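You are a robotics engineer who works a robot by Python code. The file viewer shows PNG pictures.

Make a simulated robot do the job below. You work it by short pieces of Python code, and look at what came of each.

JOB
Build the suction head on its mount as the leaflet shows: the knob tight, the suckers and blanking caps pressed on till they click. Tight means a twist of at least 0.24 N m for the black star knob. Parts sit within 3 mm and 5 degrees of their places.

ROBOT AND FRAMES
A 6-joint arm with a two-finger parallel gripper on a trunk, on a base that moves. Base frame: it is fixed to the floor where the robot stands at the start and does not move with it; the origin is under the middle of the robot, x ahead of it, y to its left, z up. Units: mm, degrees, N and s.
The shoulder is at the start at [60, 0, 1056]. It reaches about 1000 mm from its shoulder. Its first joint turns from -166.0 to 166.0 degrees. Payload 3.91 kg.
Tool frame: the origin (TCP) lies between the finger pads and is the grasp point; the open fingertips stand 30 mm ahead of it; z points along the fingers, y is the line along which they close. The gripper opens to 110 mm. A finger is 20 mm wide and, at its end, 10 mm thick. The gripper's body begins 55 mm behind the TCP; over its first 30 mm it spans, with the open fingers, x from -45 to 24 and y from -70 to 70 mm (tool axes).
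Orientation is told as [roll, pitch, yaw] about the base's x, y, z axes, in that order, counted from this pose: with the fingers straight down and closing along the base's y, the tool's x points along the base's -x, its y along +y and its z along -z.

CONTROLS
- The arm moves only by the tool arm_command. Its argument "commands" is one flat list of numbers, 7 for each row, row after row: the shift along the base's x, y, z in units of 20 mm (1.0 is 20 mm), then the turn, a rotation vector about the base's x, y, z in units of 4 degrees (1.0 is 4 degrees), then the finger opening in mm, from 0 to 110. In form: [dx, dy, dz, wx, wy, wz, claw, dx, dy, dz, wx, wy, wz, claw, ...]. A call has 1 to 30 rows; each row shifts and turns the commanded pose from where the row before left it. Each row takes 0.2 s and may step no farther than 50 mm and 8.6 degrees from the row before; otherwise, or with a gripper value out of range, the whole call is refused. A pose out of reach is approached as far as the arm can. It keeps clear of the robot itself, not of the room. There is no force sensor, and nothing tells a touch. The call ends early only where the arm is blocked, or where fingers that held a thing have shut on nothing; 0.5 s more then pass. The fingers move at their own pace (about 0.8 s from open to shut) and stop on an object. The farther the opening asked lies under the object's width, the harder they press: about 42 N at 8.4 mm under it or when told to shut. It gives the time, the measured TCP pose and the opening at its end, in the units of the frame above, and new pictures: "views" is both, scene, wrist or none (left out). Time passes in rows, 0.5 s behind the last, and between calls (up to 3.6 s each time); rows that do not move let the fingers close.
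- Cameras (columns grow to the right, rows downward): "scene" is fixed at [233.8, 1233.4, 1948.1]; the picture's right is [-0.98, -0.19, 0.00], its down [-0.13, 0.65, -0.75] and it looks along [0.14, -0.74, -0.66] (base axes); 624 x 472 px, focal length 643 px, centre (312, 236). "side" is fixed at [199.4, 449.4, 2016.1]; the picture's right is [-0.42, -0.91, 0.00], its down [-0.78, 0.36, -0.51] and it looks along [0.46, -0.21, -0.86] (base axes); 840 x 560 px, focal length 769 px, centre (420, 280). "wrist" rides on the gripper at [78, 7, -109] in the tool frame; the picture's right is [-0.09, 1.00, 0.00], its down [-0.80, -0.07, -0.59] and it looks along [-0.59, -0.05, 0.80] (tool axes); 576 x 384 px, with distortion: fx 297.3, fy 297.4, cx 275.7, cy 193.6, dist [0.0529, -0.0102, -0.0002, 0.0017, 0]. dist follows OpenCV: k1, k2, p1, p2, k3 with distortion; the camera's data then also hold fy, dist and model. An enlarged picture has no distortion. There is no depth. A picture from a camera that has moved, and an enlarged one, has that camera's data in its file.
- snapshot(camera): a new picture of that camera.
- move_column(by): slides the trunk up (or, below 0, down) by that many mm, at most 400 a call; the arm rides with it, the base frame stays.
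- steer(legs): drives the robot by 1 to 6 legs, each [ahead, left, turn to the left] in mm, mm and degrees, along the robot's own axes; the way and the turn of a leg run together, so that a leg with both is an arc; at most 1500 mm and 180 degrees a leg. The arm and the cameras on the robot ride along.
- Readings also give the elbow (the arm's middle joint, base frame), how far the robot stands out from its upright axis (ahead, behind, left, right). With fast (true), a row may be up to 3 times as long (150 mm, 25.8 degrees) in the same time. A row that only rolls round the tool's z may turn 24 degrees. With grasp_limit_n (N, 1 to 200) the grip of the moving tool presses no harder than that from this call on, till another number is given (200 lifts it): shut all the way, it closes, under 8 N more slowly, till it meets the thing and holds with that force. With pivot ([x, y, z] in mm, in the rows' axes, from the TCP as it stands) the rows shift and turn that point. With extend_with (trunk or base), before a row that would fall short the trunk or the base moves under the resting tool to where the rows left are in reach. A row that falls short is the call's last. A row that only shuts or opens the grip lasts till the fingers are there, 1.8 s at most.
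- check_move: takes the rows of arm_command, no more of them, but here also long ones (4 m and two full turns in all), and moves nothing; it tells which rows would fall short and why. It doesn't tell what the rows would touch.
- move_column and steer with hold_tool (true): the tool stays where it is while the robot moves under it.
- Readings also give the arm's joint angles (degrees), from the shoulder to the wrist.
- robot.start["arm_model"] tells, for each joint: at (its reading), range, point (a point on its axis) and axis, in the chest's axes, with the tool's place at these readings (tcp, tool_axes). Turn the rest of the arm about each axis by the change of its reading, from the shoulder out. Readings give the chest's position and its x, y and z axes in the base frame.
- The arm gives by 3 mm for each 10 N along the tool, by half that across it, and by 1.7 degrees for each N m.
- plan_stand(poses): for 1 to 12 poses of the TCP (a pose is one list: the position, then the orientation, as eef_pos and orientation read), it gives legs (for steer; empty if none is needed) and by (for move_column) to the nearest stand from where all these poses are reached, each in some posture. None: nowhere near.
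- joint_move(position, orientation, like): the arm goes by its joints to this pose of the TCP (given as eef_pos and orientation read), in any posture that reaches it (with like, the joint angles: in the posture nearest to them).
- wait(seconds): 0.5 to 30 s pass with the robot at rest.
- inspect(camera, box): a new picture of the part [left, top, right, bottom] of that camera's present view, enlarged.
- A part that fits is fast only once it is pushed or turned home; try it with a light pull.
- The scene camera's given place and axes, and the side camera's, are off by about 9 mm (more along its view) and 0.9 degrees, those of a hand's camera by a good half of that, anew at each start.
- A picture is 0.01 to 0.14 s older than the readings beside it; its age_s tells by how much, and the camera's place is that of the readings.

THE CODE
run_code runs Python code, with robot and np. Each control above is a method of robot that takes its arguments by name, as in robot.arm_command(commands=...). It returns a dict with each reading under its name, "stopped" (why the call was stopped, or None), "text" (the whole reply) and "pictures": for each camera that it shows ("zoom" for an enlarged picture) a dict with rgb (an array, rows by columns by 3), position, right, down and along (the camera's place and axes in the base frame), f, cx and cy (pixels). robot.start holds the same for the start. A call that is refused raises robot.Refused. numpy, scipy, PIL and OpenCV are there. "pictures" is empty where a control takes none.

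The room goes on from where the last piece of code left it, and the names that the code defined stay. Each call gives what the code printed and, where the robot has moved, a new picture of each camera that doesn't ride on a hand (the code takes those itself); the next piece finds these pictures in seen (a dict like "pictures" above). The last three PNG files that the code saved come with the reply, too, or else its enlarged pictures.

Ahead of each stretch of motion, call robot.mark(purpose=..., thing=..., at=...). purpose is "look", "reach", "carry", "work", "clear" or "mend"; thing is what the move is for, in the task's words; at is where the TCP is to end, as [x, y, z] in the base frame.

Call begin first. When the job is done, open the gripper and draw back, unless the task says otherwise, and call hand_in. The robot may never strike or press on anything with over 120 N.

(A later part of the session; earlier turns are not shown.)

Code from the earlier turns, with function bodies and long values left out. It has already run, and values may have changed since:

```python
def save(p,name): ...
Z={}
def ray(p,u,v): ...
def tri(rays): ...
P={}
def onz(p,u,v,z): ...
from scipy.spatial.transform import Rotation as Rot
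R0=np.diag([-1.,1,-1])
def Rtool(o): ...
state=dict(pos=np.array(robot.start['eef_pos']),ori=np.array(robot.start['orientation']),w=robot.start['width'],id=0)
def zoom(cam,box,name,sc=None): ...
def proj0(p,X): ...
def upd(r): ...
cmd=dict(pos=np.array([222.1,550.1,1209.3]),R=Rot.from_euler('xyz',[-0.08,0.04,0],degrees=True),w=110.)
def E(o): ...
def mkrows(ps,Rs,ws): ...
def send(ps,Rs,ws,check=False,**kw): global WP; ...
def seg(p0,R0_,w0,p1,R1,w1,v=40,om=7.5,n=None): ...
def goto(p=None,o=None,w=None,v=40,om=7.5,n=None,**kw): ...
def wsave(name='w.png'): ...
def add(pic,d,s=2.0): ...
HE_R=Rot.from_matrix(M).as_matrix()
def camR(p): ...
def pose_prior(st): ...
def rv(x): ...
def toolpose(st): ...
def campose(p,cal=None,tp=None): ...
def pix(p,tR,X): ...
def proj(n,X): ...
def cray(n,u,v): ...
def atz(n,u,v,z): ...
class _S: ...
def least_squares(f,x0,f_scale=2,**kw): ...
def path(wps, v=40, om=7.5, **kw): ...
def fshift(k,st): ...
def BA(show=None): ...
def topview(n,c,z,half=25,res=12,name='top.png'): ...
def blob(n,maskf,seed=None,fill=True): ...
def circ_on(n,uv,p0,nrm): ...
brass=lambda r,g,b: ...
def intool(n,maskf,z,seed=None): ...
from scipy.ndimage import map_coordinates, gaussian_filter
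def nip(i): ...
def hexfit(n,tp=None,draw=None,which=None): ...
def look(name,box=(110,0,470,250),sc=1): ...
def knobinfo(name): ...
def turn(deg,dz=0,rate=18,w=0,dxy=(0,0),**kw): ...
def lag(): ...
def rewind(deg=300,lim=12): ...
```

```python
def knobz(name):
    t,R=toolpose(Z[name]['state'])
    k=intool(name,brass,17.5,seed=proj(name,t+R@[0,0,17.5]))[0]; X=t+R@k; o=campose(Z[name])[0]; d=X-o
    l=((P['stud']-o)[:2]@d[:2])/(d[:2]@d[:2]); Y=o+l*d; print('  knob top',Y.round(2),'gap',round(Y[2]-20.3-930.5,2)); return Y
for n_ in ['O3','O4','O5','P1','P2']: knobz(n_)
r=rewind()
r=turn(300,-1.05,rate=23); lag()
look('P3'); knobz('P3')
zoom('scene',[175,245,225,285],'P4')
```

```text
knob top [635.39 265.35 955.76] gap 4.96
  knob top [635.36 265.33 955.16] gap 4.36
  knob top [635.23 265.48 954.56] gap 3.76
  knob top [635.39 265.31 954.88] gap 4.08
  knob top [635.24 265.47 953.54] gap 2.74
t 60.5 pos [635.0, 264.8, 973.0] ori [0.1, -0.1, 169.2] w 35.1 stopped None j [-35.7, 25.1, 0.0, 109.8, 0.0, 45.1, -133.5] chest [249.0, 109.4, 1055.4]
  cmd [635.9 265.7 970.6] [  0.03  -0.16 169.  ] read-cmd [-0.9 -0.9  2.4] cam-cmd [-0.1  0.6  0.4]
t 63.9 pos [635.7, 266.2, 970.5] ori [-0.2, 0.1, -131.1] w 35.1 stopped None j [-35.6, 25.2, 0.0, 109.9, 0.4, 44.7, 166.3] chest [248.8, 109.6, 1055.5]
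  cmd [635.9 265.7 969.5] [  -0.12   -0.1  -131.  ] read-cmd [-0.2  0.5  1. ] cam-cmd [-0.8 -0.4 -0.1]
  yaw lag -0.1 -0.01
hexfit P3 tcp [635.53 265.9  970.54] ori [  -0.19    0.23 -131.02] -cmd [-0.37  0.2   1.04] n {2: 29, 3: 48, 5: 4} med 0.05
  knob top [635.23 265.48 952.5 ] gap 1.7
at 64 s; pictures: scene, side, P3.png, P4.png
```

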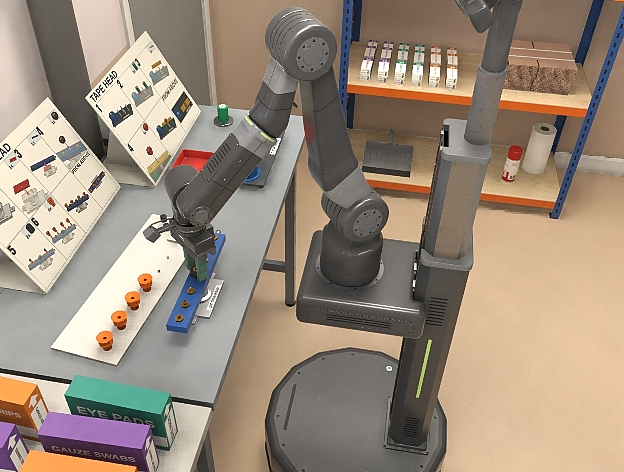

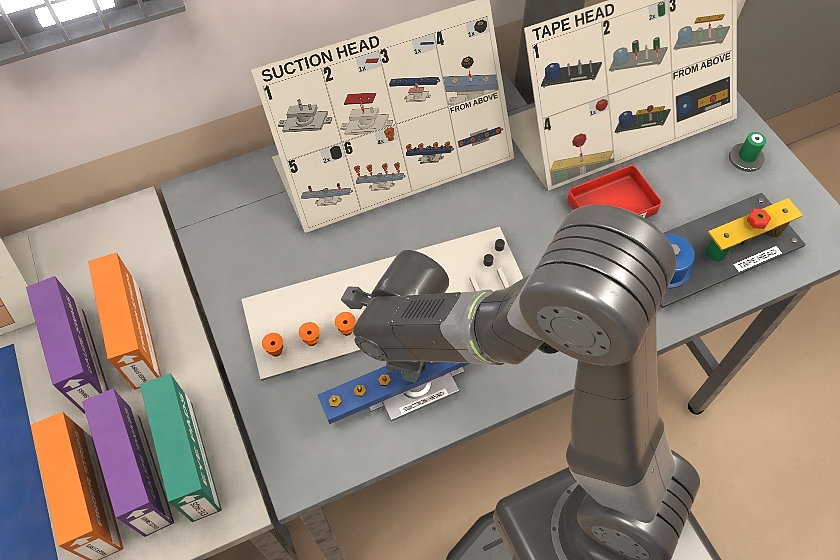

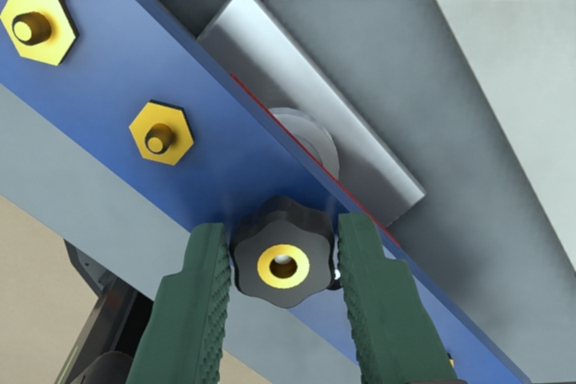

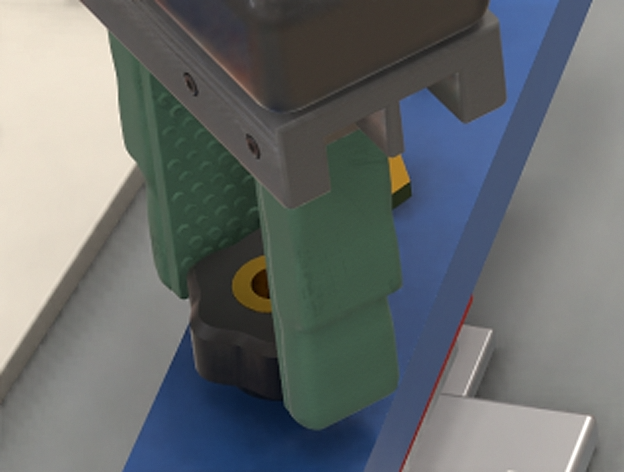

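```python
r=rewind()
r=turn(300,-1.05,rate=23); lag()
look('P5'); knobz('P5')
zoom('scene',[175,245,225,285],'P6')
```

```text
t 69.6 pos [636.9, 265.1, 969.9] ori [-0.1, -0.3, 168.7] w 35.0 stopped None j [-35.4, 25.3, 0.0, 109.7, 0.6, 45.1, -133.8] chest [249.0, 109.4, 1055.4]
  cmd [635.9 265.7 969.5] [  0.03  -0.16 169.  ] read-cmd [ 1.  -0.6  0.4] cam-cmd [0.1 0.7 0.7]
t 73.0 pos [635.6, 266.5, 968.6] ori [-0.1, -0.2, -131.2] w 35.1 stopped None j [-35.7, 25.4, 0.0, 109.9, 0.1, 44.8, 166.8] chest [249.0, 109.3, 1055.4]
  cmd [635.9 265.7 968.5] [  -0.12   -0.1  -131.  ] read-cmd [-0.3  0.8  0.1] cam-cmd [0.1 0.5 0. ]
  yaw lag -0.2 -0.12
hexfit P5 tcp [635.47 265.92 969.36] ori [  -0.08   -0.12 -131.14] -cmd [-0.43  0.22  0.91] n {2: 28, 3: 48, 5: 5} med 0.07
  knob top [635.21 265.5  951.45] gap 0.65
at 73 s; pictures: scene, side, P5.png, P6.png
```

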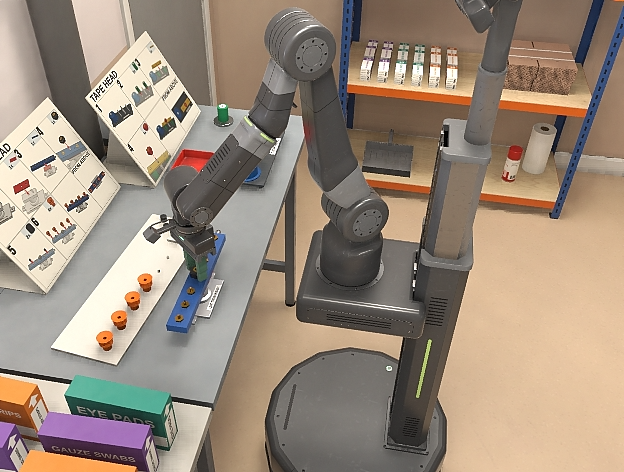

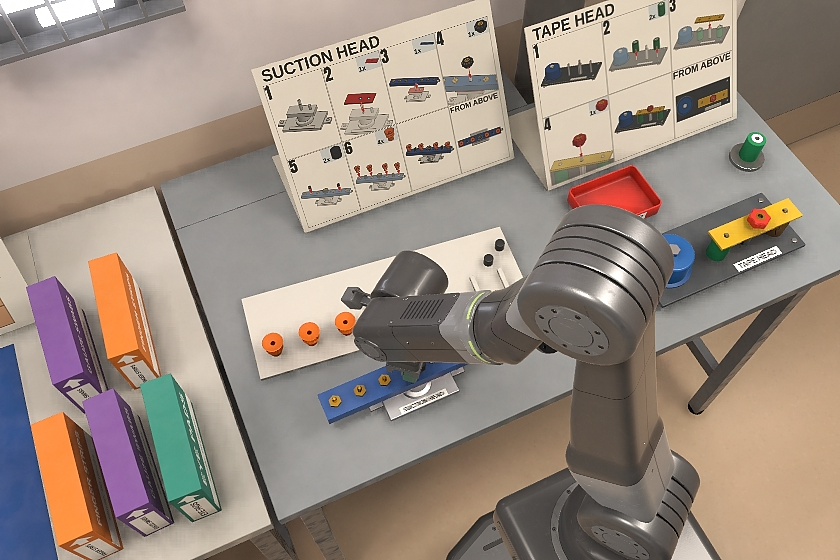

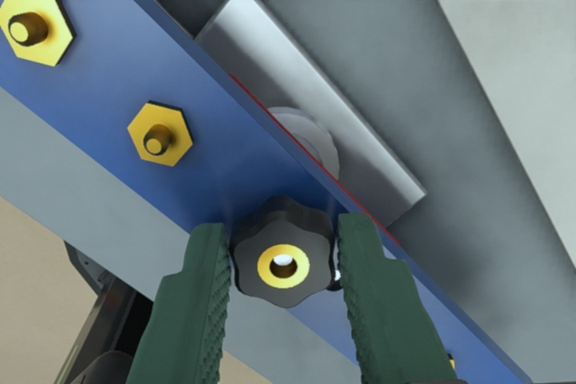

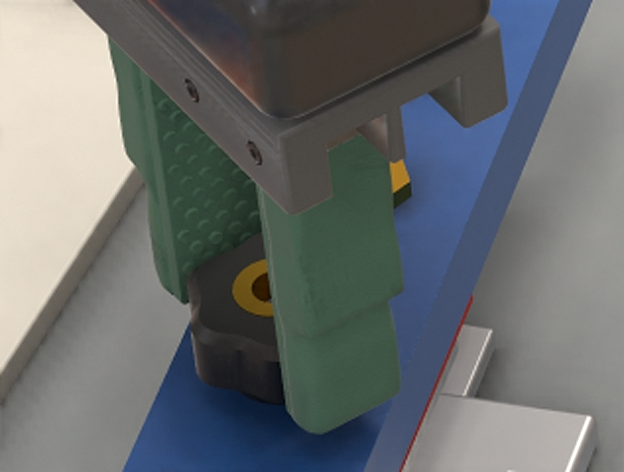

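```python
def knobang(name):
    zoom('wrist',[225,125,345,215],name,1)
    t,R=toolpose(Z[name]['state']); k=intool(name,brass,17.8,seed=proj(name,t+R@[0,0,17.8]))[0]
    g=gaussian_filter(np.log(Z[name]['rgb'].astype(float).sum(2)+15),1.0); ph=np.radians(np.arange(0,360,2.)); best=[]
    for r0 in (14.6,14.8,15.0):
      for th in np.arange(-30,30,0.5):
        rr=r0+1.05*np.cos(6*(ph-np.radians(th))); v=[]
        for d in(-.25,.25):
            uv=proj(name,t+(k+np.stack([(rr+d)*np.cos(ph),(rr+d)*np.sin(ph),0*ph],1))@R.T)-0.5
            v.append(map_coordinates(g,[uv[:,1],uv[:,0]],order=1))
        best.append((np.minimum(abs(v[0]-v[1]),0.15).sum(),th,r0))
    b=max(best); print('  knob angle in hand',b[1],b[2],round(b[0],1)); return b[1]
knobang('Q0')
r=rewind(330,15); lag(); a0=knobang('Q1')
r=turn(180,-0.6,rate=21); l0=lag(); a1=knobang('Q2'); look('Q3'); knobz('Q3')
```

```text
knob angle in hand -2.0 15.0 26.7
t 78.9 pos [635.4, 266.1, 968.7] ori [-0.2, -0.1, -160.8] w 30.3 stopped None j [-35.6, 25.4, 0.0, 109.9, 0.2, 44.8, -163.7] chest [248.8, 109.3, 1055.5]
  cmd [635.9 265.7 968.5] [  -0.06   -0.15 -161.  ] read-cmd [-0.5  0.4  0.2] cam-cmd [-1.1  1.3  1.3]
  yaw lag 0.2 0.25
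  knob angle in hand 29.0 15.0 23.8
t 81.3 pos [635.7, 265.8, 968.9] ori [0.1, 0.0, 18.8] w 30.3 stopped None j [-35.6, 25.4, 0.0, 110.1, 0.3, 44.4, 16.7] chest [248.5, 109.3, 1055.5]
  cmd [635.9 265.7 967.9] [ 0.06  0.15 19.  ] read-cmd [-0.2  0.1  1. ] cam-cmd [-1.   0.5  0.6]
  yaw lag -0.2 -0.21
  knob angle in hand -30.0 15.0 24.0
hexfit Q3 tcp [635.27 265.04 968.8 ] ori [ 0.13  0.06 18.77] -cmd [-0.63 -0.66  0.95] n {2: 44, 3: 42, 4: 48, 5: 24} med 0.07
  knob top [635.37 265.4  950.69] gap -0.11
at 81 s; pictures: scene, side, Q1.png, Q2.png, Q3.png
```

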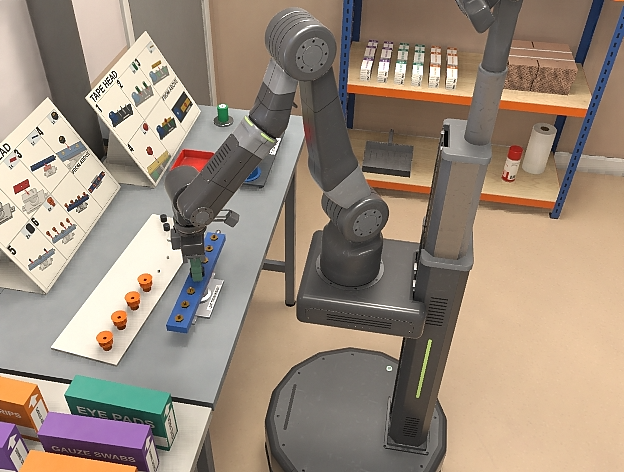

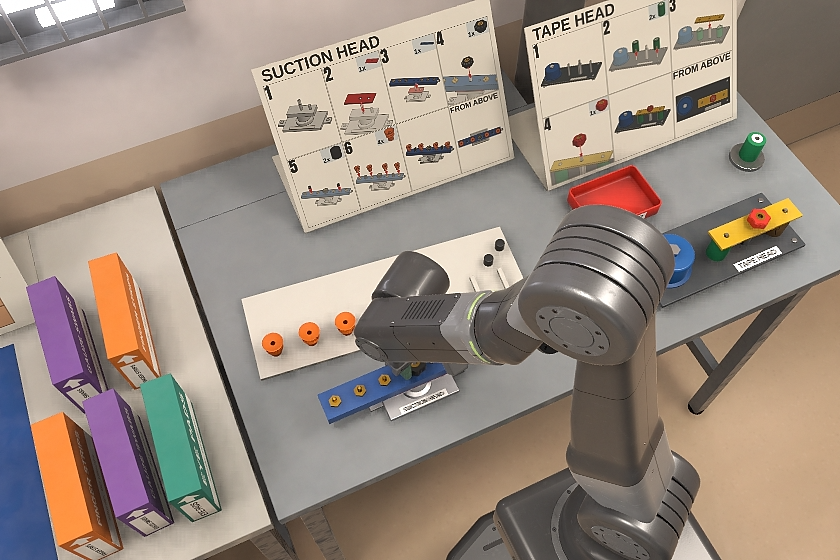

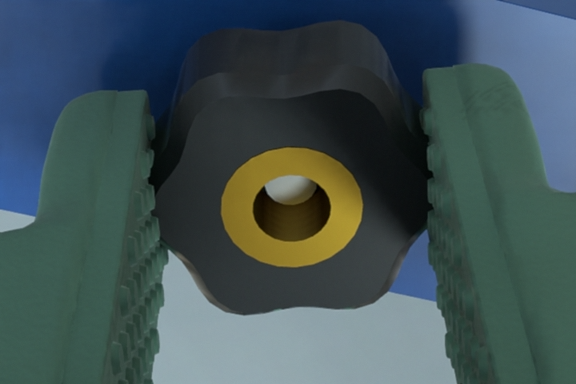

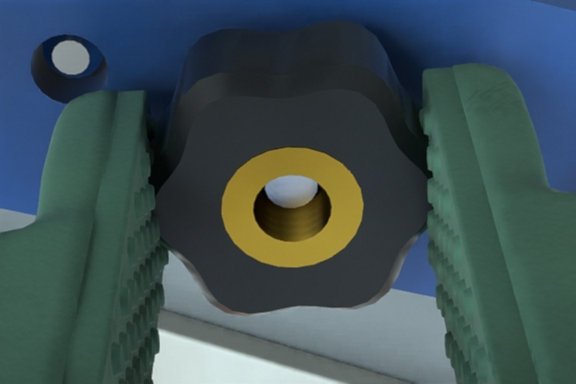

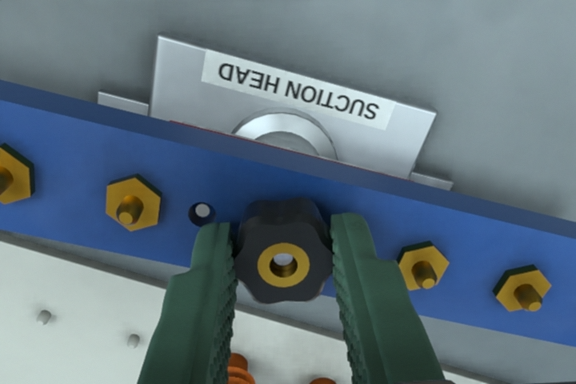

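```python
for i in range(7):
    r=turn(20,-0.07); l=lag(); a=knobang('Q4')
    if l>0.45 or r['width']>30.7 or r['stopped'] or abs((a-30+30)%60-30)>3: break
look('Q5'); knobz('Q5')
```

```text
t 82.2 pos [635.7, 265.9, 968.9] ori [0.1, 0.1, -1.1] w 30.3 stopped None j [-35.6, 25.4, 0.0, 110.2, 0.2, 44.3, 36.6] chest [248.6, 109.3, 1055.5]
  cmd [635.9 265.7 967.8] [ 0.    0.16 -1.  ] read-cmd [-0.2  0.2  1.1] cam-cmd [-0.3  0.5 -0.2]
  yaw lag -0.1 -0.05
  knob angle in hand -30.0 15.0 23.2
t 83.1 pos [635.7, 266.0, 968.8] ori [0.1, 0.0, -20.8] w 30.3 stopped None j [-35.7, 25.4, 0.0, 110.1, 0.2, 44.3, 56.3] chest [248.7, 109.4, 1055.4]
  cmd [635.9 265.7 967.7] [ -0.05   0.15 -21.  ] read-cmd [-0.2  0.3  1.1] cam-cmd [ 0.3 -0.8 -0.3]
  yaw lag 0.2 0.36
  knob angle in hand -29.5 14.8 22.2
t 84.2 pos [635.5, 265.2, 969.0] ori [0.1, 0.0, -40.3] w 31.5 stopped None j [-35.6, 25.4, 0.0, 110.1, 0.1, 44.4, 75.7] chest [249.0, 109.3, 1055.4]
  cmd [635.9 265.7 967.6] [ -0.1    0.12 -41.  ] read-cmd [-0.4 -0.5  1.4] cam-cmd [ 0.5 -1.5  1.1]
  yaw lag 0.7 0.81
  knob angle in hand 25.0 15.0 22.7
hexfit Q5 tcp [635.84 264.62 968.72] ori [  0.05   0.11 -40.24] -cmd [-0.06 -1.08  1.08] n {2: 26, 3: 48, 5: 25} med 0.05
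  knob top [635.4  265.33 950.55] gap -0.25
at 84 s; pictures: scene, side, Q4.png, Q5.png
```

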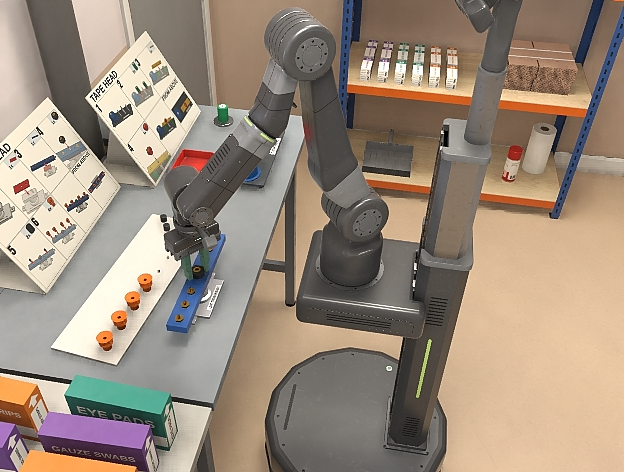

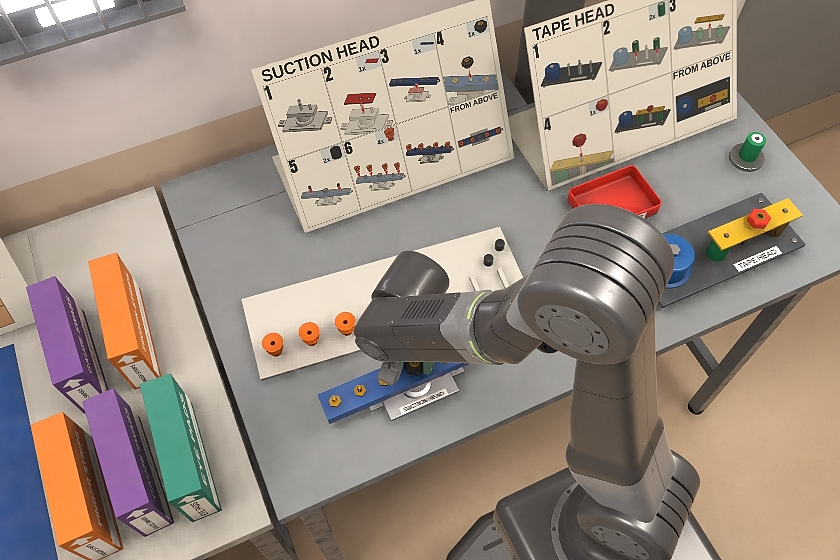

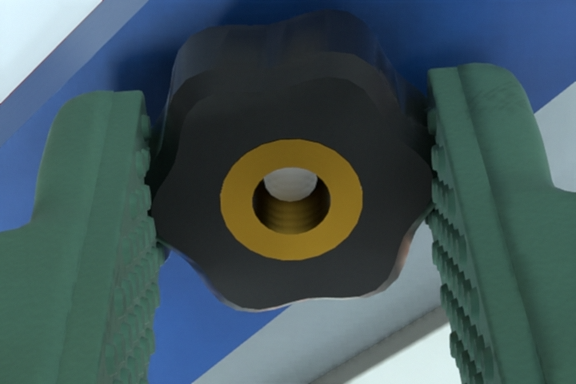

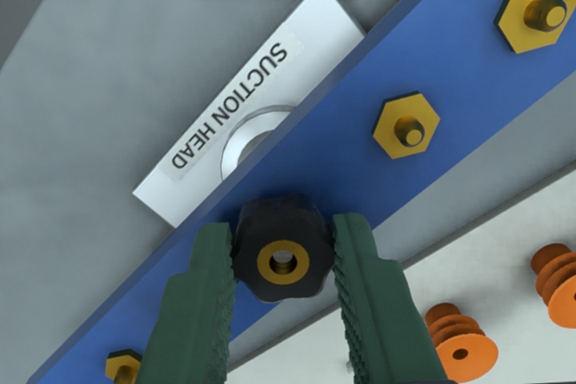

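```python
r=turn(4,0,grasp_limit_n=20); l=lag(); a=knobang('Q6'); look('Q7'); knobz('Q7')
```

```text
t 85.1 pos [635.1, 265.6, 969.1] ori [-0.1, 0.1, -44.4] w 32.0 stopped None j [-35.6, 25.5, 0.0, 110.0, 0.2, 44.6, 79.9] chest [248.7, 109.3, 1055.4]
  cmd [635.9 265.7 967.6] [ -0.11   0.11 -45.  ] read-cmd [-0.8 -0.1  1.5] cam-cmd [ 1.4 -0.9  0.9]
  yaw lag 0.6 0.59
  knob angle in hand 21.5 15.0 23.7
hexfit Q7 tcp [635.51 264.98 968.75] ori [ -0.08   0.16 -44.45] -cmd [-0.39 -0.72  1.11] n {2: 20, 3: 48, 5: 16} med 0.06
  knob top [635.44 265.36 950.57] gap -0.23
at 85 s; pictures: scene, side, Q6.png, Q7.png
```

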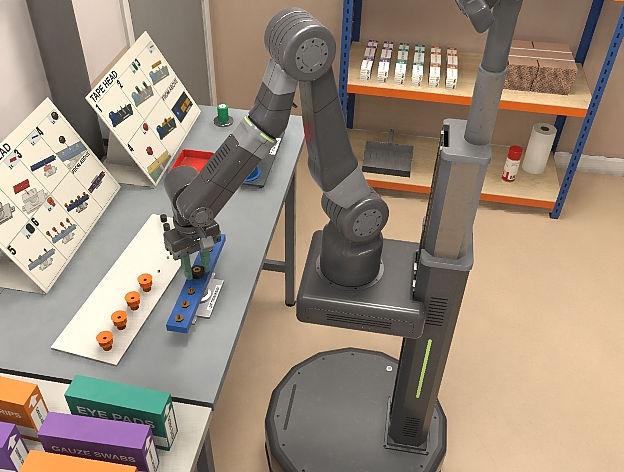

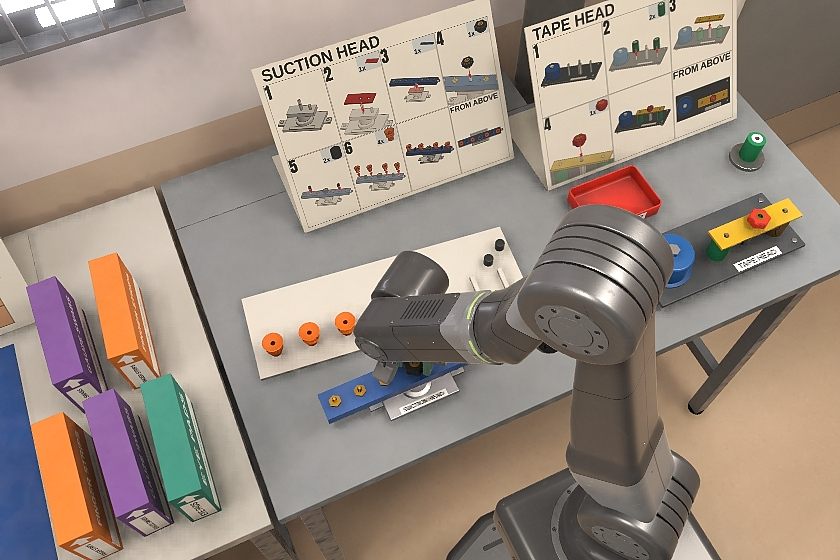

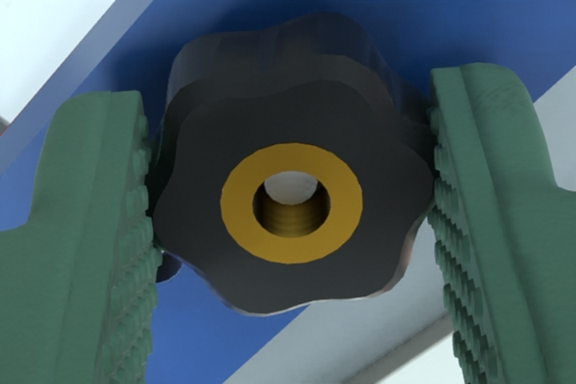

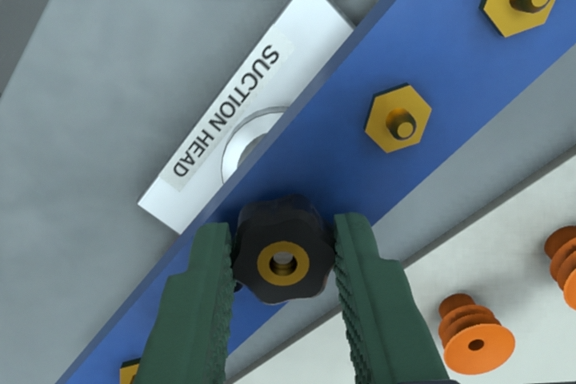

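```python
r=turn(4,0,grasp_limit_n=32); l=lag(); a=knobang('Q8'); look('Q9'); knobz('Q9')
```

```text
t 85.8 pos [635.6, 265.1, 969.1] ori [-0.1, 0.0, -47.9] w 32.2 stopped None j [-35.5, 25.5, 0.0, 110.0, 0.2, 44.6, 83.3] chest [249.1, 109.2, 1055.4]
  cmd [635.9 265.7 967.6] [ -0.12   0.11 -49.  ] read-cmd [-0.3 -0.6  1.5] cam-cmd [-0.6 -2.2  1.1]
  yaw lag 1.1 1.13
  knob angle in hand 20.5 15.0 23.3
hexfit Q9 tcp [635.94 264.52 968.74] ori [ -0.1    0.08 -47.87] -cmd [ 0.04 -1.18  1.1 ] n {2: 11, 3: 48, 5: 5} med 0.06
  knob top [635.43 265.35 950.61] gap -0.19
at 86 s; pictures: scene, side, Q8.png, Q9.png
```

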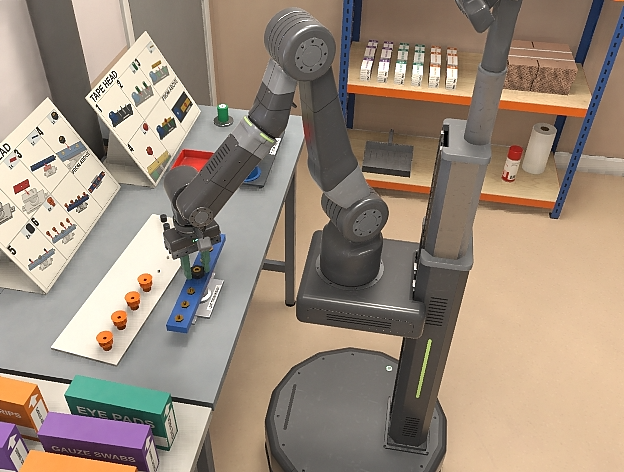

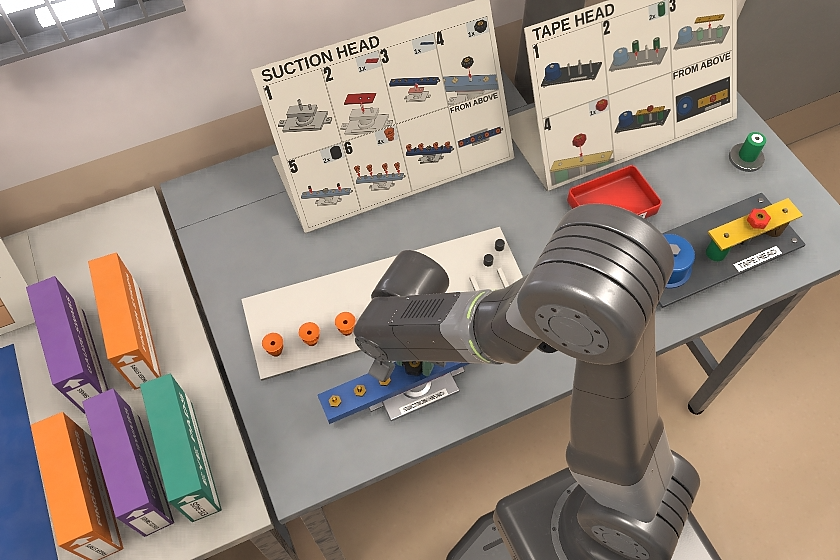

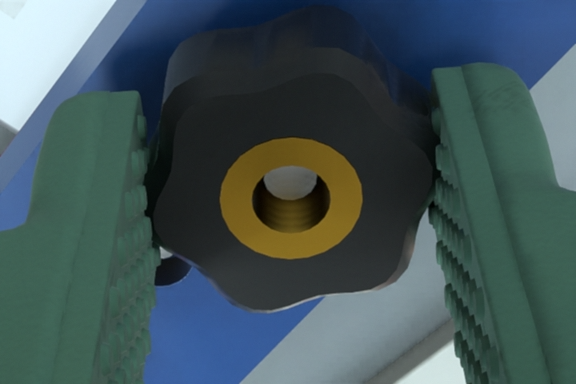

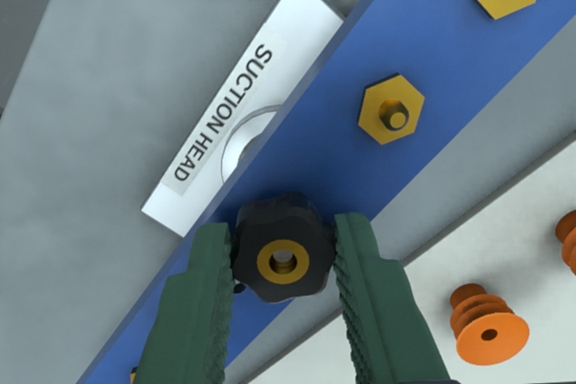

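```python
robot.mark(purpose='clear',thing='black star knob',at=[635.5,265.5,1003])
r=goto(w=46,n=1); lag(); knobang('Q10')
p0=cmd['pos'].copy()
robot.mark(purpose='reach',thing='blanking cap',at=[788,57.2,925])
r=path([(p0+[0,0,30],[0,0.1,-49],46,20),([680,205,1002],[0,0.1,-38],30),([772,78,962],[0,0.1,-18],30),([788.1,57.8,925],[0,0.1,-15],30,22)])
zoom('wrist',[225,100,345,200],'R1')
zoom('side',[310,355,420,428],'R2'); zoom('side',[410,310,520,383],'R3')
```

```text
t 86.6 pos [635.8, 265.1, 969.2] ori [-0.1, 0.2, -48.8] w 46.3 stopped None j [-35.5, 25.5, 0.0, 109.9, 0.2, 44.7, 84.2] chest [248.9, 109.1, 1055.5]
  cmd [635.9 265.7 967.6] [ -0.12   0.11 -49.  ] read-cmd [-0.1 -0.6  1.6] cam-cmd [ 1.5 -1.   0.8]
  yaw lag 0.2 0.15
  knob angle in hand 18.5 15.0 21.7
t 90.0 pos [788.0, 57.2, 924.1] ori [0.0, 0.0, -15.0] w 28.9 stopped None j [-1.5, 41.4, 0.0, 91.4, 0.0, 47.3, 16.4] chest [248.6, 108.4, 1056.2]
  cmd [788.1  57.8 925. ] [  0.    0.1 -15. ] read-cmd [-0.1 -0.6 -0.9] cam-cmd [ 0.6 -0.7  0.7]
at 90 s; pictures: scene, side, R1.png, R2.png, R3.png
```

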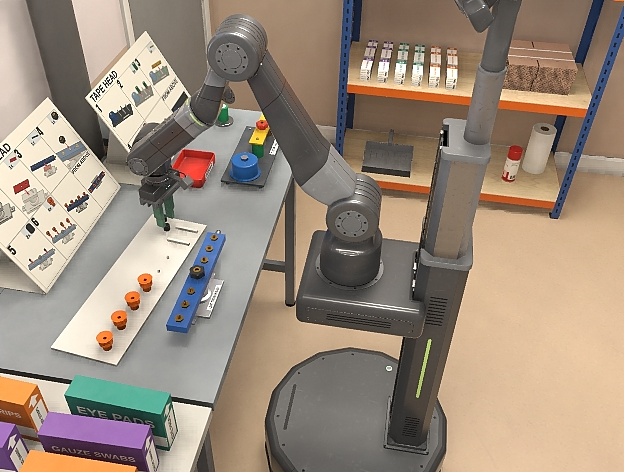

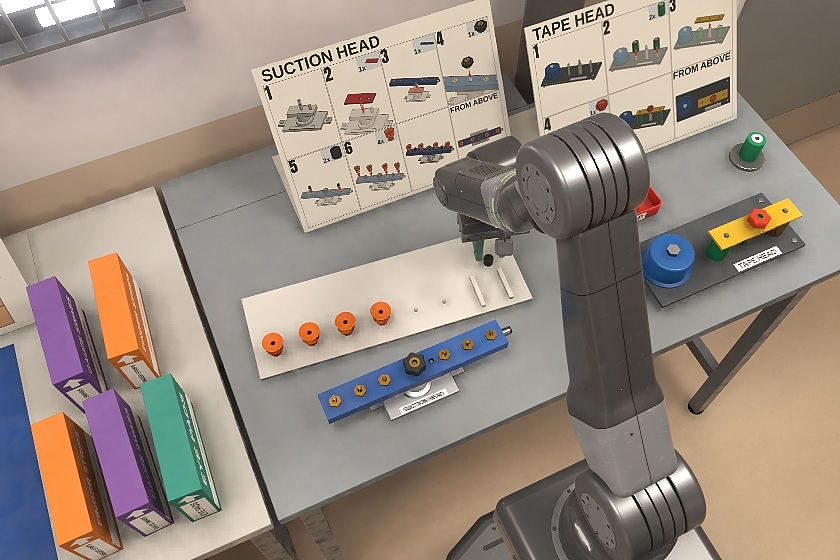

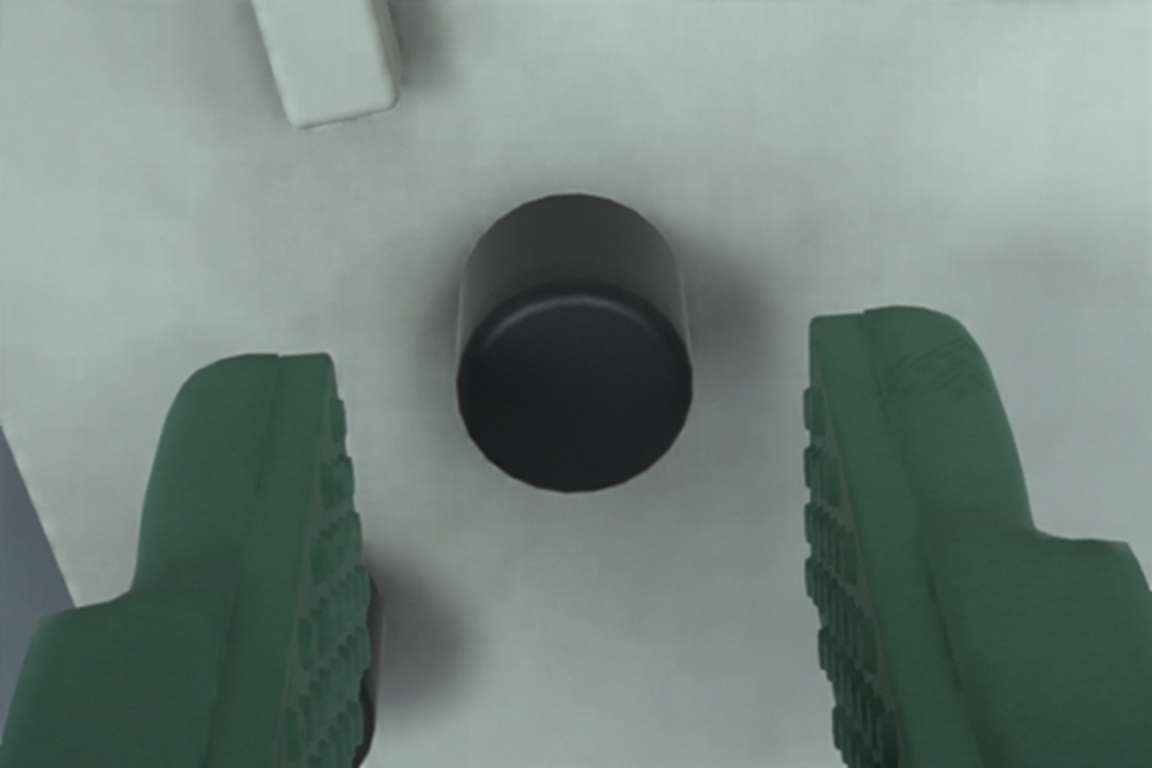

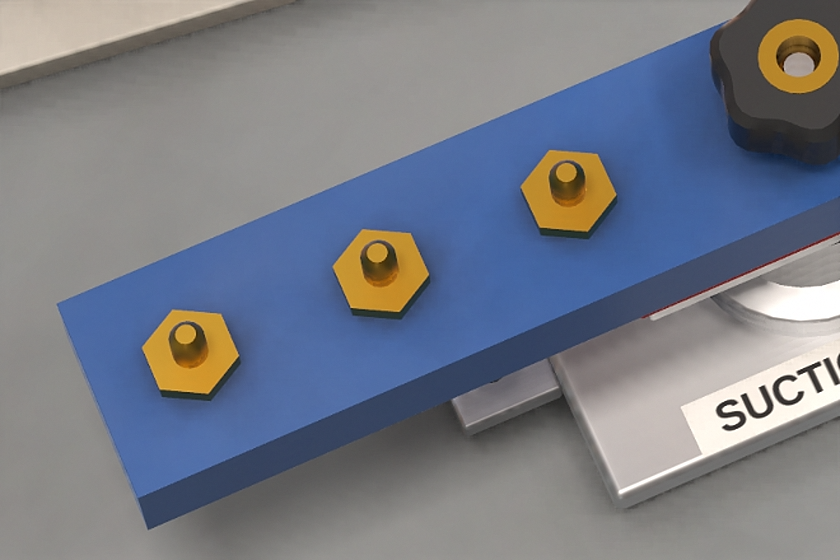

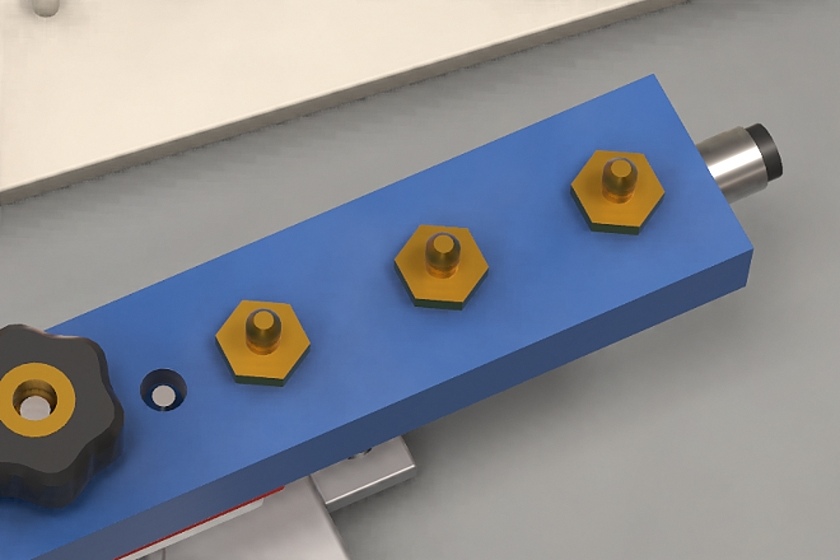

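```python
for i,(n_,u,v) in {1:('R2',186.5,334),2:('R2',378,253),3:('R2',566.5,173),4:('R3',263.5,320),5:('R3',443,243.5),6:('R3',621,168)}.items(): print(i,(atz(n_,u,v,943.55)-nip(i)).round(2))
def rimedges(n,c,axis,rad,phi0,span,feat,rng=1.5,N=40):
    # edge points (display px) of a circle; phi measured from the direction to the camera; feat is high inside
    p=Z[n];s=p['sc'];o=campose(p)[0];a=(o-c)-axis*((o-c)@axis);a/=np.linalg.norm(a);b=np.cross(axis,a)
    im=p['rgb'].astype(float); f=gaussian_filter(feat(im[...,0],im[...,1],im[...,2]),0.7)
    ph=np.radians(np.linspace(phi0-span,phi0+span,N)); D=np.cos(ph)[:,None]*a+np.sin(ph)[:,None]*b; ds=np.arange(-rng,rng,0.03)
    uv=proj(n,c+D[:,None]*(rad+ds)[None,:,None])/s-0.5; v=map_coordinates(f,[uv[...,1],uv[...,0]],order=1,mode='nearest')
    g=v[:,:-10]-v[:,10:]; j=g.argmax(1)+5
    return (uv[np.arange(N),j]+0.5)*s
dark=lambda r,g,b:-np.log(r+g+b+30)
UP=np.array([0,0,1.]); TRAY=867.6
for n_,k in (('R1','cap2'),('L3','cap2'),('B3','cap2'),('B3','cap1'),('s1','cap2'),('s1','cap1')):
    c=P[k].copy(); c[2]=TRAY
    if n_!='L3': print(n_,k,'bottom',circ_on(n_,rimedges(n_,c,UP,8.2,0,65,dark),c,UP))
    c[2]=TRAY+15; print(n_,k,'top',circ_on(n_,rimedges(n_,c,UP,8.2,180,80,dark),c,UP))
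t,R=toolpose(state); print(t)
```

```text
1 [ 0.04 -0.28  9.  ]
2 [-0.05 -0.18  9.  ]
3 [-0.08 -0.03  9.  ]
4 [0.09 0.06 9.  ]
5 [0.12 0.18 9.  ]
6 [0.08 0.13 9.  ]
R1 cap2 bottom (array([789.0068271 ,  57.09443774, 867.6       ]), np.float64(8.439320653065733), 0.020572859914031127)
R1 cap2 top (array([788.90746506,  57.11241489, 882.6       ]), np.float64(8.269709001116283), 0.02014435301647932)
L3 cap2 top (array([787.88792129,  57.27833583, 882.6       ]), np.float64(8.354942410522503), 0.017287182526375844)
B3 cap2 bottom (array([787.99776855,  57.0478969 , 867.6       ]), np.float64(8.424737558255762), 0.02012161982287264)
B3 cap2 top (array([788.02289578,  56.95824788, 882.6       ]), np.float64(8.254858790940974), 0.023206359857572245)
B3 cap1 bottom (array([807.57536237,  24.8020293 , 867.6       ]), np.float64(8.48622248265836), 0.024555915160813235)
B3 cap1 top (array([807.63417009,  24.668967  , 882.6       ]), np.float64(8.202847784732473), 0.029894706917438896)
s1 cap2 bottom (array([787.76907877,  57.20120455, 867.6       ]), np.float64(8.42015568570852), 0.04142720153141077)
s1 cap2 top (array([787.77284021,  57.1736624 , 882.6       ]), np.float64(8.341689408423523), 0.04623036016761084)
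s1 cap1 bottom (array([807.40870646,  25.02881564, 867.6       ]), np.float64(8.55926225361018), 0.032276837247102286)
s1 cap1 top (array([807.35474922,  25.05434513, 882.6       ]), np.float64(8.270609162038832), 0.03819517254336713)
[788.27100455  57.2071541  924.82215112]
at 90 s; pictures: none, as the robot has not moved
```

```python
robot.mark(purpose='reach',thing='blanking cap',at=[788,57.2,901])
r=goto(cmd['pos']+[0.3,0,-24.0],v=10)
zoom('wrist',[225,110,345,210],'R4',1)
r=goto(w=0,n=1,grasp_limit_n=200)
zoom('wrist',[225,110,345,210],'R5')
def capin(n,zb,c0=(0,0),rng=1.5):
    t,R=toolpose(Z[n]['state']); ax=-R[:,2]; out=[]
    for z,ph,sp in((zb,0,50),(zb-15,180,55)):
        c=t+R@[c0[0],c0[1],z]; c_,rad,e=circ_on(n,rimedges(n,c,ax,8.35,ph,sp,dark,rng),c,ax); k=R.T@(c_-t); k[0]+=(rad-8.44) if ph==0 else -(rad-8.27); out.append(k); print('  cap',k.round(2),round(rad,2),round(e,3))
    return out
capin('R4',33.4);capin('R5',33.4)
```

```text
t 91.2 pos [789.7, 57.2, 903.2] ori [0.0, 0.0, -15.0] w 28.9 stopped None j [-1.5, 43.9, 0.0, 91.7, 0.0, 44.4, 16.4] chest [248.7, 108.4, 1056.2]
  cmd [788.4  57.8 901. ] [  0.    0.1 -15. ] read-cmd [ 1.3 -0.6  2.2] cam-cmd [ 0.3 -1.6  1. ]
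t 91.7 pos [789.5, 57.1, 903.0] ori [0.0, 0.1, -15.0] w 15.7 stopped None j [-1.5, 43.9, 0.0, 91.7, 0.0, 44.4, 16.4] chest [248.7, 108.4, 1056.2]
  cmd [788.4  57.8 901. ] [  0.    0.1 -15. ] read-cmd [ 1.1 -0.7  2. ] cam-cmd [ 0.1 -1.7  0.8]
  cap [ 1.08 -0.06 33.4 ] 8.42 0.021
  cap [ 1.3  -0.07 18.4 ] 7.84 0.021
  cap [ 0.36  0.24 33.4 ] 8.91 0.03
  cap [ 0.38  0.22 18.4 ] 8.16 0.028
at 92 s; pictures: scene, side, R4.png, R5.png
```

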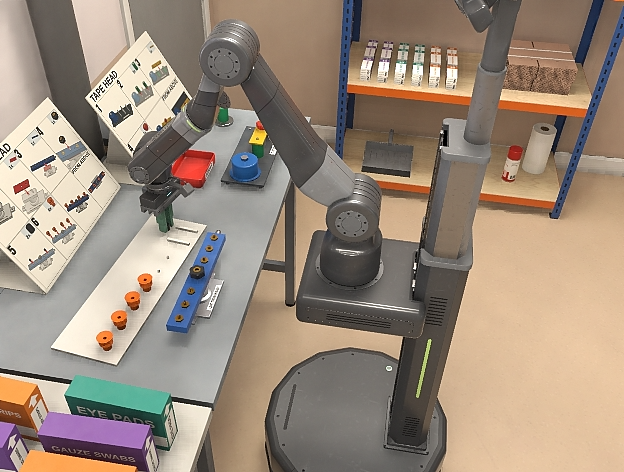

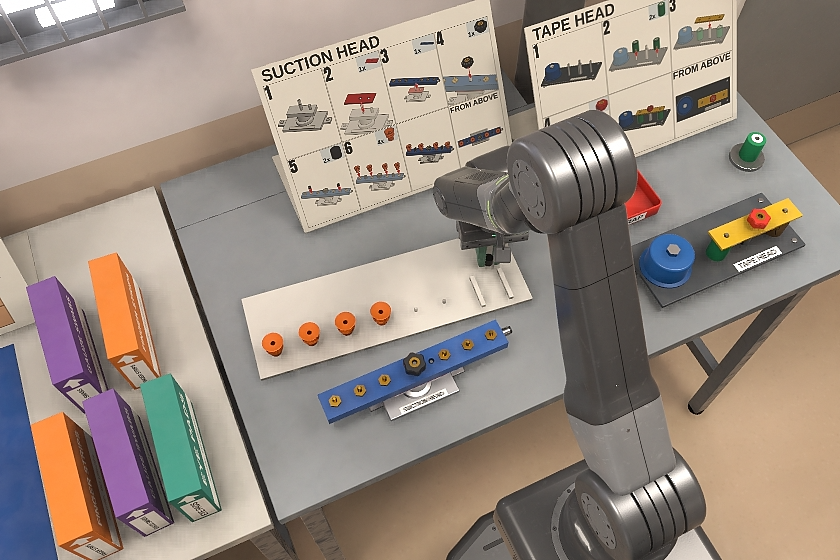

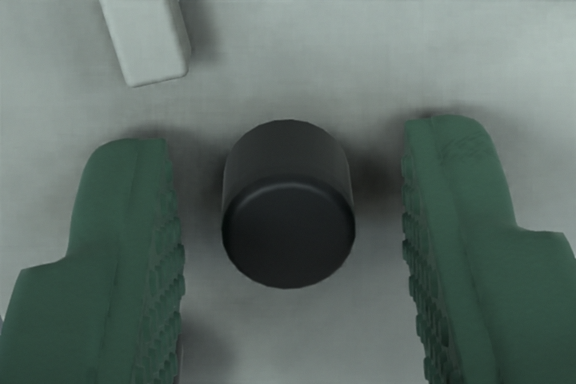

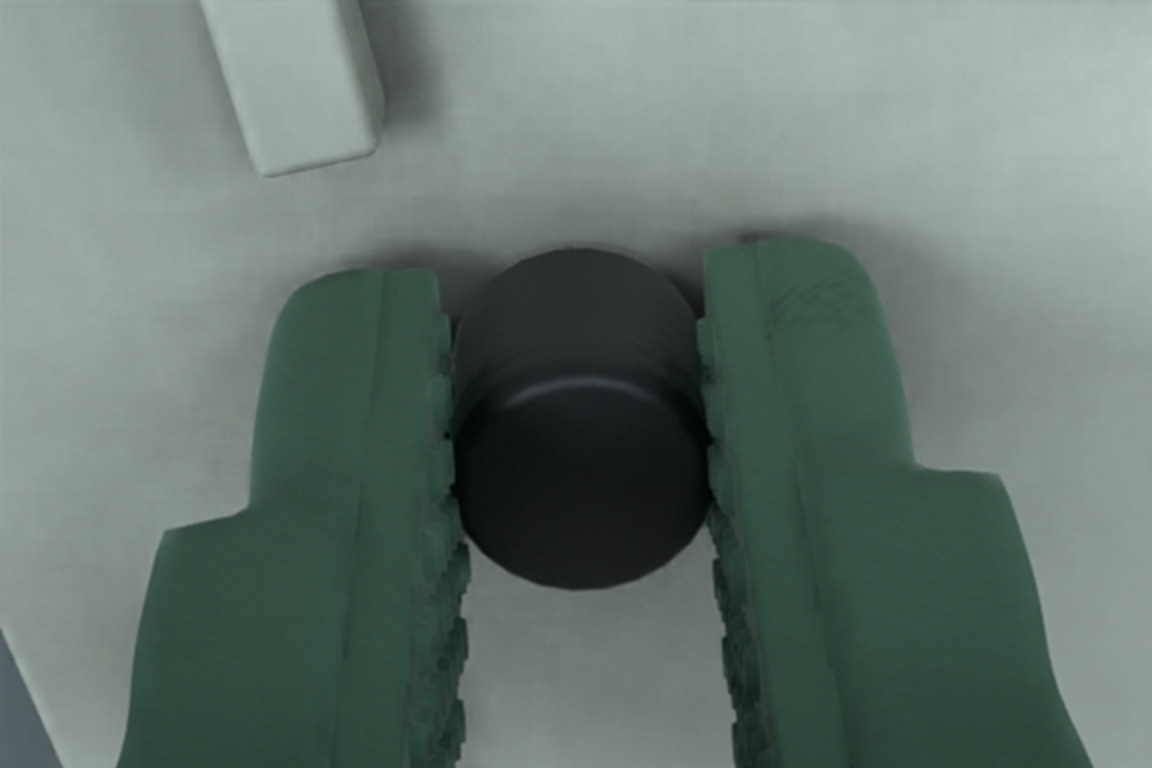

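```python
N=nip(5)
robot.mark(purpose='carry',thing='blanking cap',at=(N+[0,0,47]).tolist())
p0=cmd['pos'].copy()
r=path([(p0+[0,0,35],[0,0.1,-15],0,20),([735,100,988],[0,0.1,-9],0),([650,164,997],[0,0.1,-1],0),(N+[0.5,0.3,47],[0,0.1,0],0,12)],v=35)
t,R=look('S1'); zoom('wrist',[225,110,345,210],'S2',1); k=np.mean(capin('S2',33.9),0); HELD=np.array([k[0],k[1],33.9]); print(t+R@HELD-N)
zoom('scene',[180,215,240,265],'S3')
```

```text
t 95.1 pos [636.4, 175.1, 983.6] ori [-0.1, -0.2, 0.0] w 15.7 stopped None j [-22.6, 20.7, 0.0, 113.8, -0.2, 45.4, 22.8] chest [248.4, 109.9, 1056.6]
  cmd [635.4 175.9 981.6] [-0.   0.1 -0. ] read-cmd [ 1.  -0.8  2.1] cam-cmd [ 0.8 -1.8  1.7]
hexfit S1 tcp [635.53 174.58 983.24] ori [-0.08 -0.07 -0.07] -cmd [ 0.1  -1.35  1.69] n {4: 48, 5: 30, 6: 48} med 0.07
  cap [ 0.12  0.2  33.9 ] 8.29 0.015
  cap [ 0.02  0.22 18.9 ] 8.24 0.03
[ 0.57945118 -0.88248178 14.78936771]
at 95 s; pictures: scene, side, S1.png, S2.png, S3.png
```

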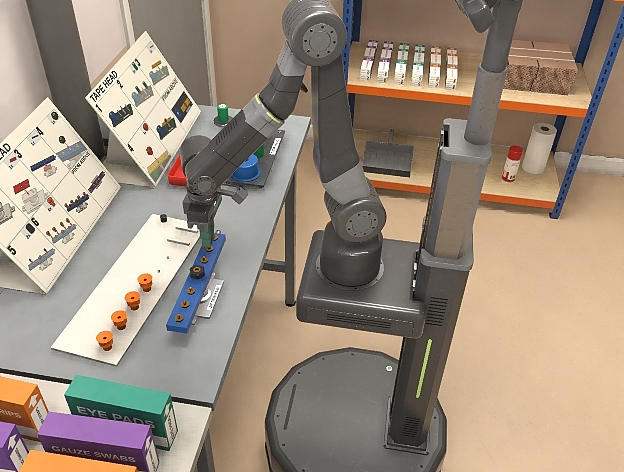

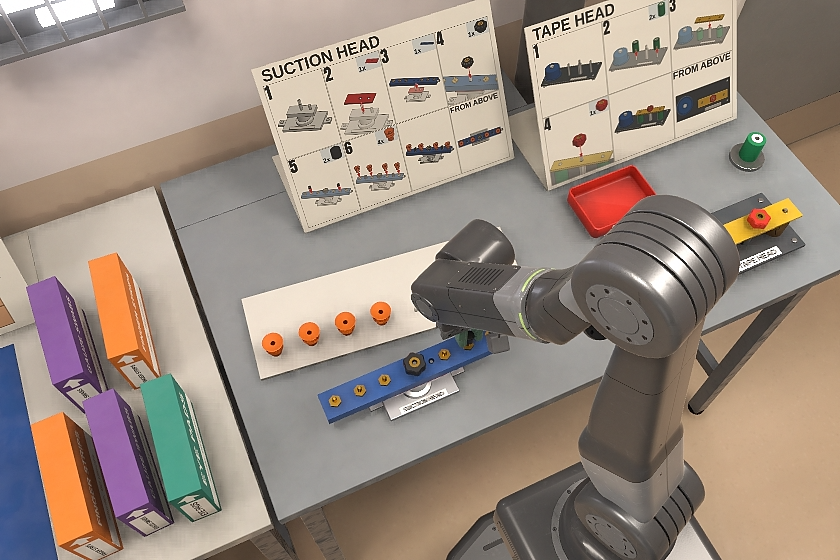

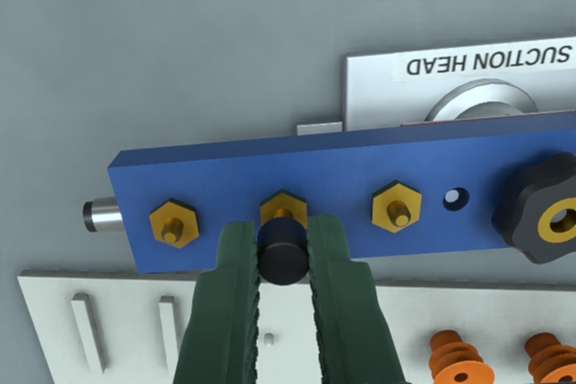

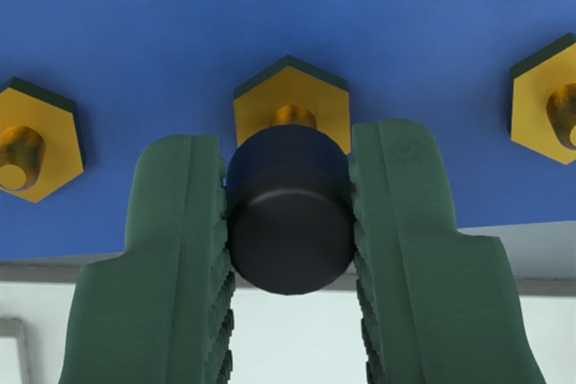

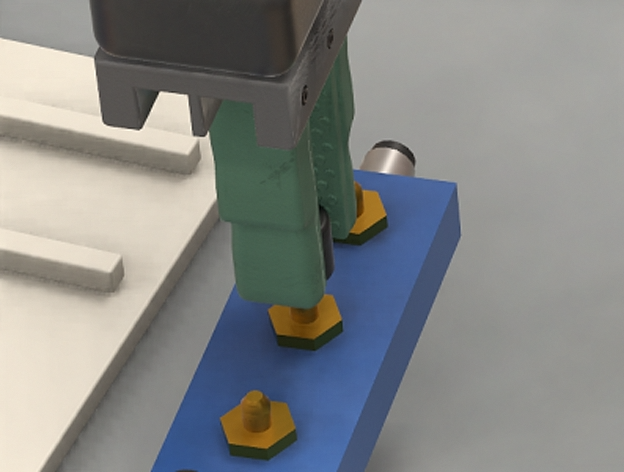

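```python
d=t+R@HELD-N; p0=cmd['pos']-[d[0]*.9,d[1]*.9,0]
robot.mark(purpose='work',thing='blanking cap',at=(N+[0,0,34]).tolist())
r=path([(p0+[0,0,-3],cmd['R'],0,3.5),(p0+[0,0,-d[2]-1],cmd['R'],0,4)])
FREE=[1,2,3,4,6]
t,R=look('S4'); zoom('wrist',[225,110,345,210],'S5'); k=np.mean(capin('S5',33.9),0); print(t+R@HELD-N)
zoom('scene',[180,218,240,268],'S6')
```

```text
t 96.4 pos [635.5, 176.8, 968.6] ori [-0.2, -0.2, 0.0] w 15.7 stopped None j [-22.8, 22.6, 0.0, 114.7, -0.3, 42.6, 23.1] chest [247.9, 109.8, 1056.9]
  cmd [634.9 176.7 965.8] [-0.   0.1 -0. ] read-cmd [0.6 0.1 2.8] cam-cmd [-0.  -0.9  2.9]
hexfit S4 tcp [634.71 175.69 969.25] ori [-0.19 -0.04 -0.12] -cmd [-0.2  -1.03  3.49] n {4: 48, 6: 48} med 0.06
  cap [ 0.12  0.12 33.9 ] 9.09 0.075
  cap [ 0.05  0.2  18.9 ] 8.19 0.023
[-0.26381055  0.15891785  0.79669677]
at 96 s; pictures: scene, side, S4.png, S5.png, S6.png
```

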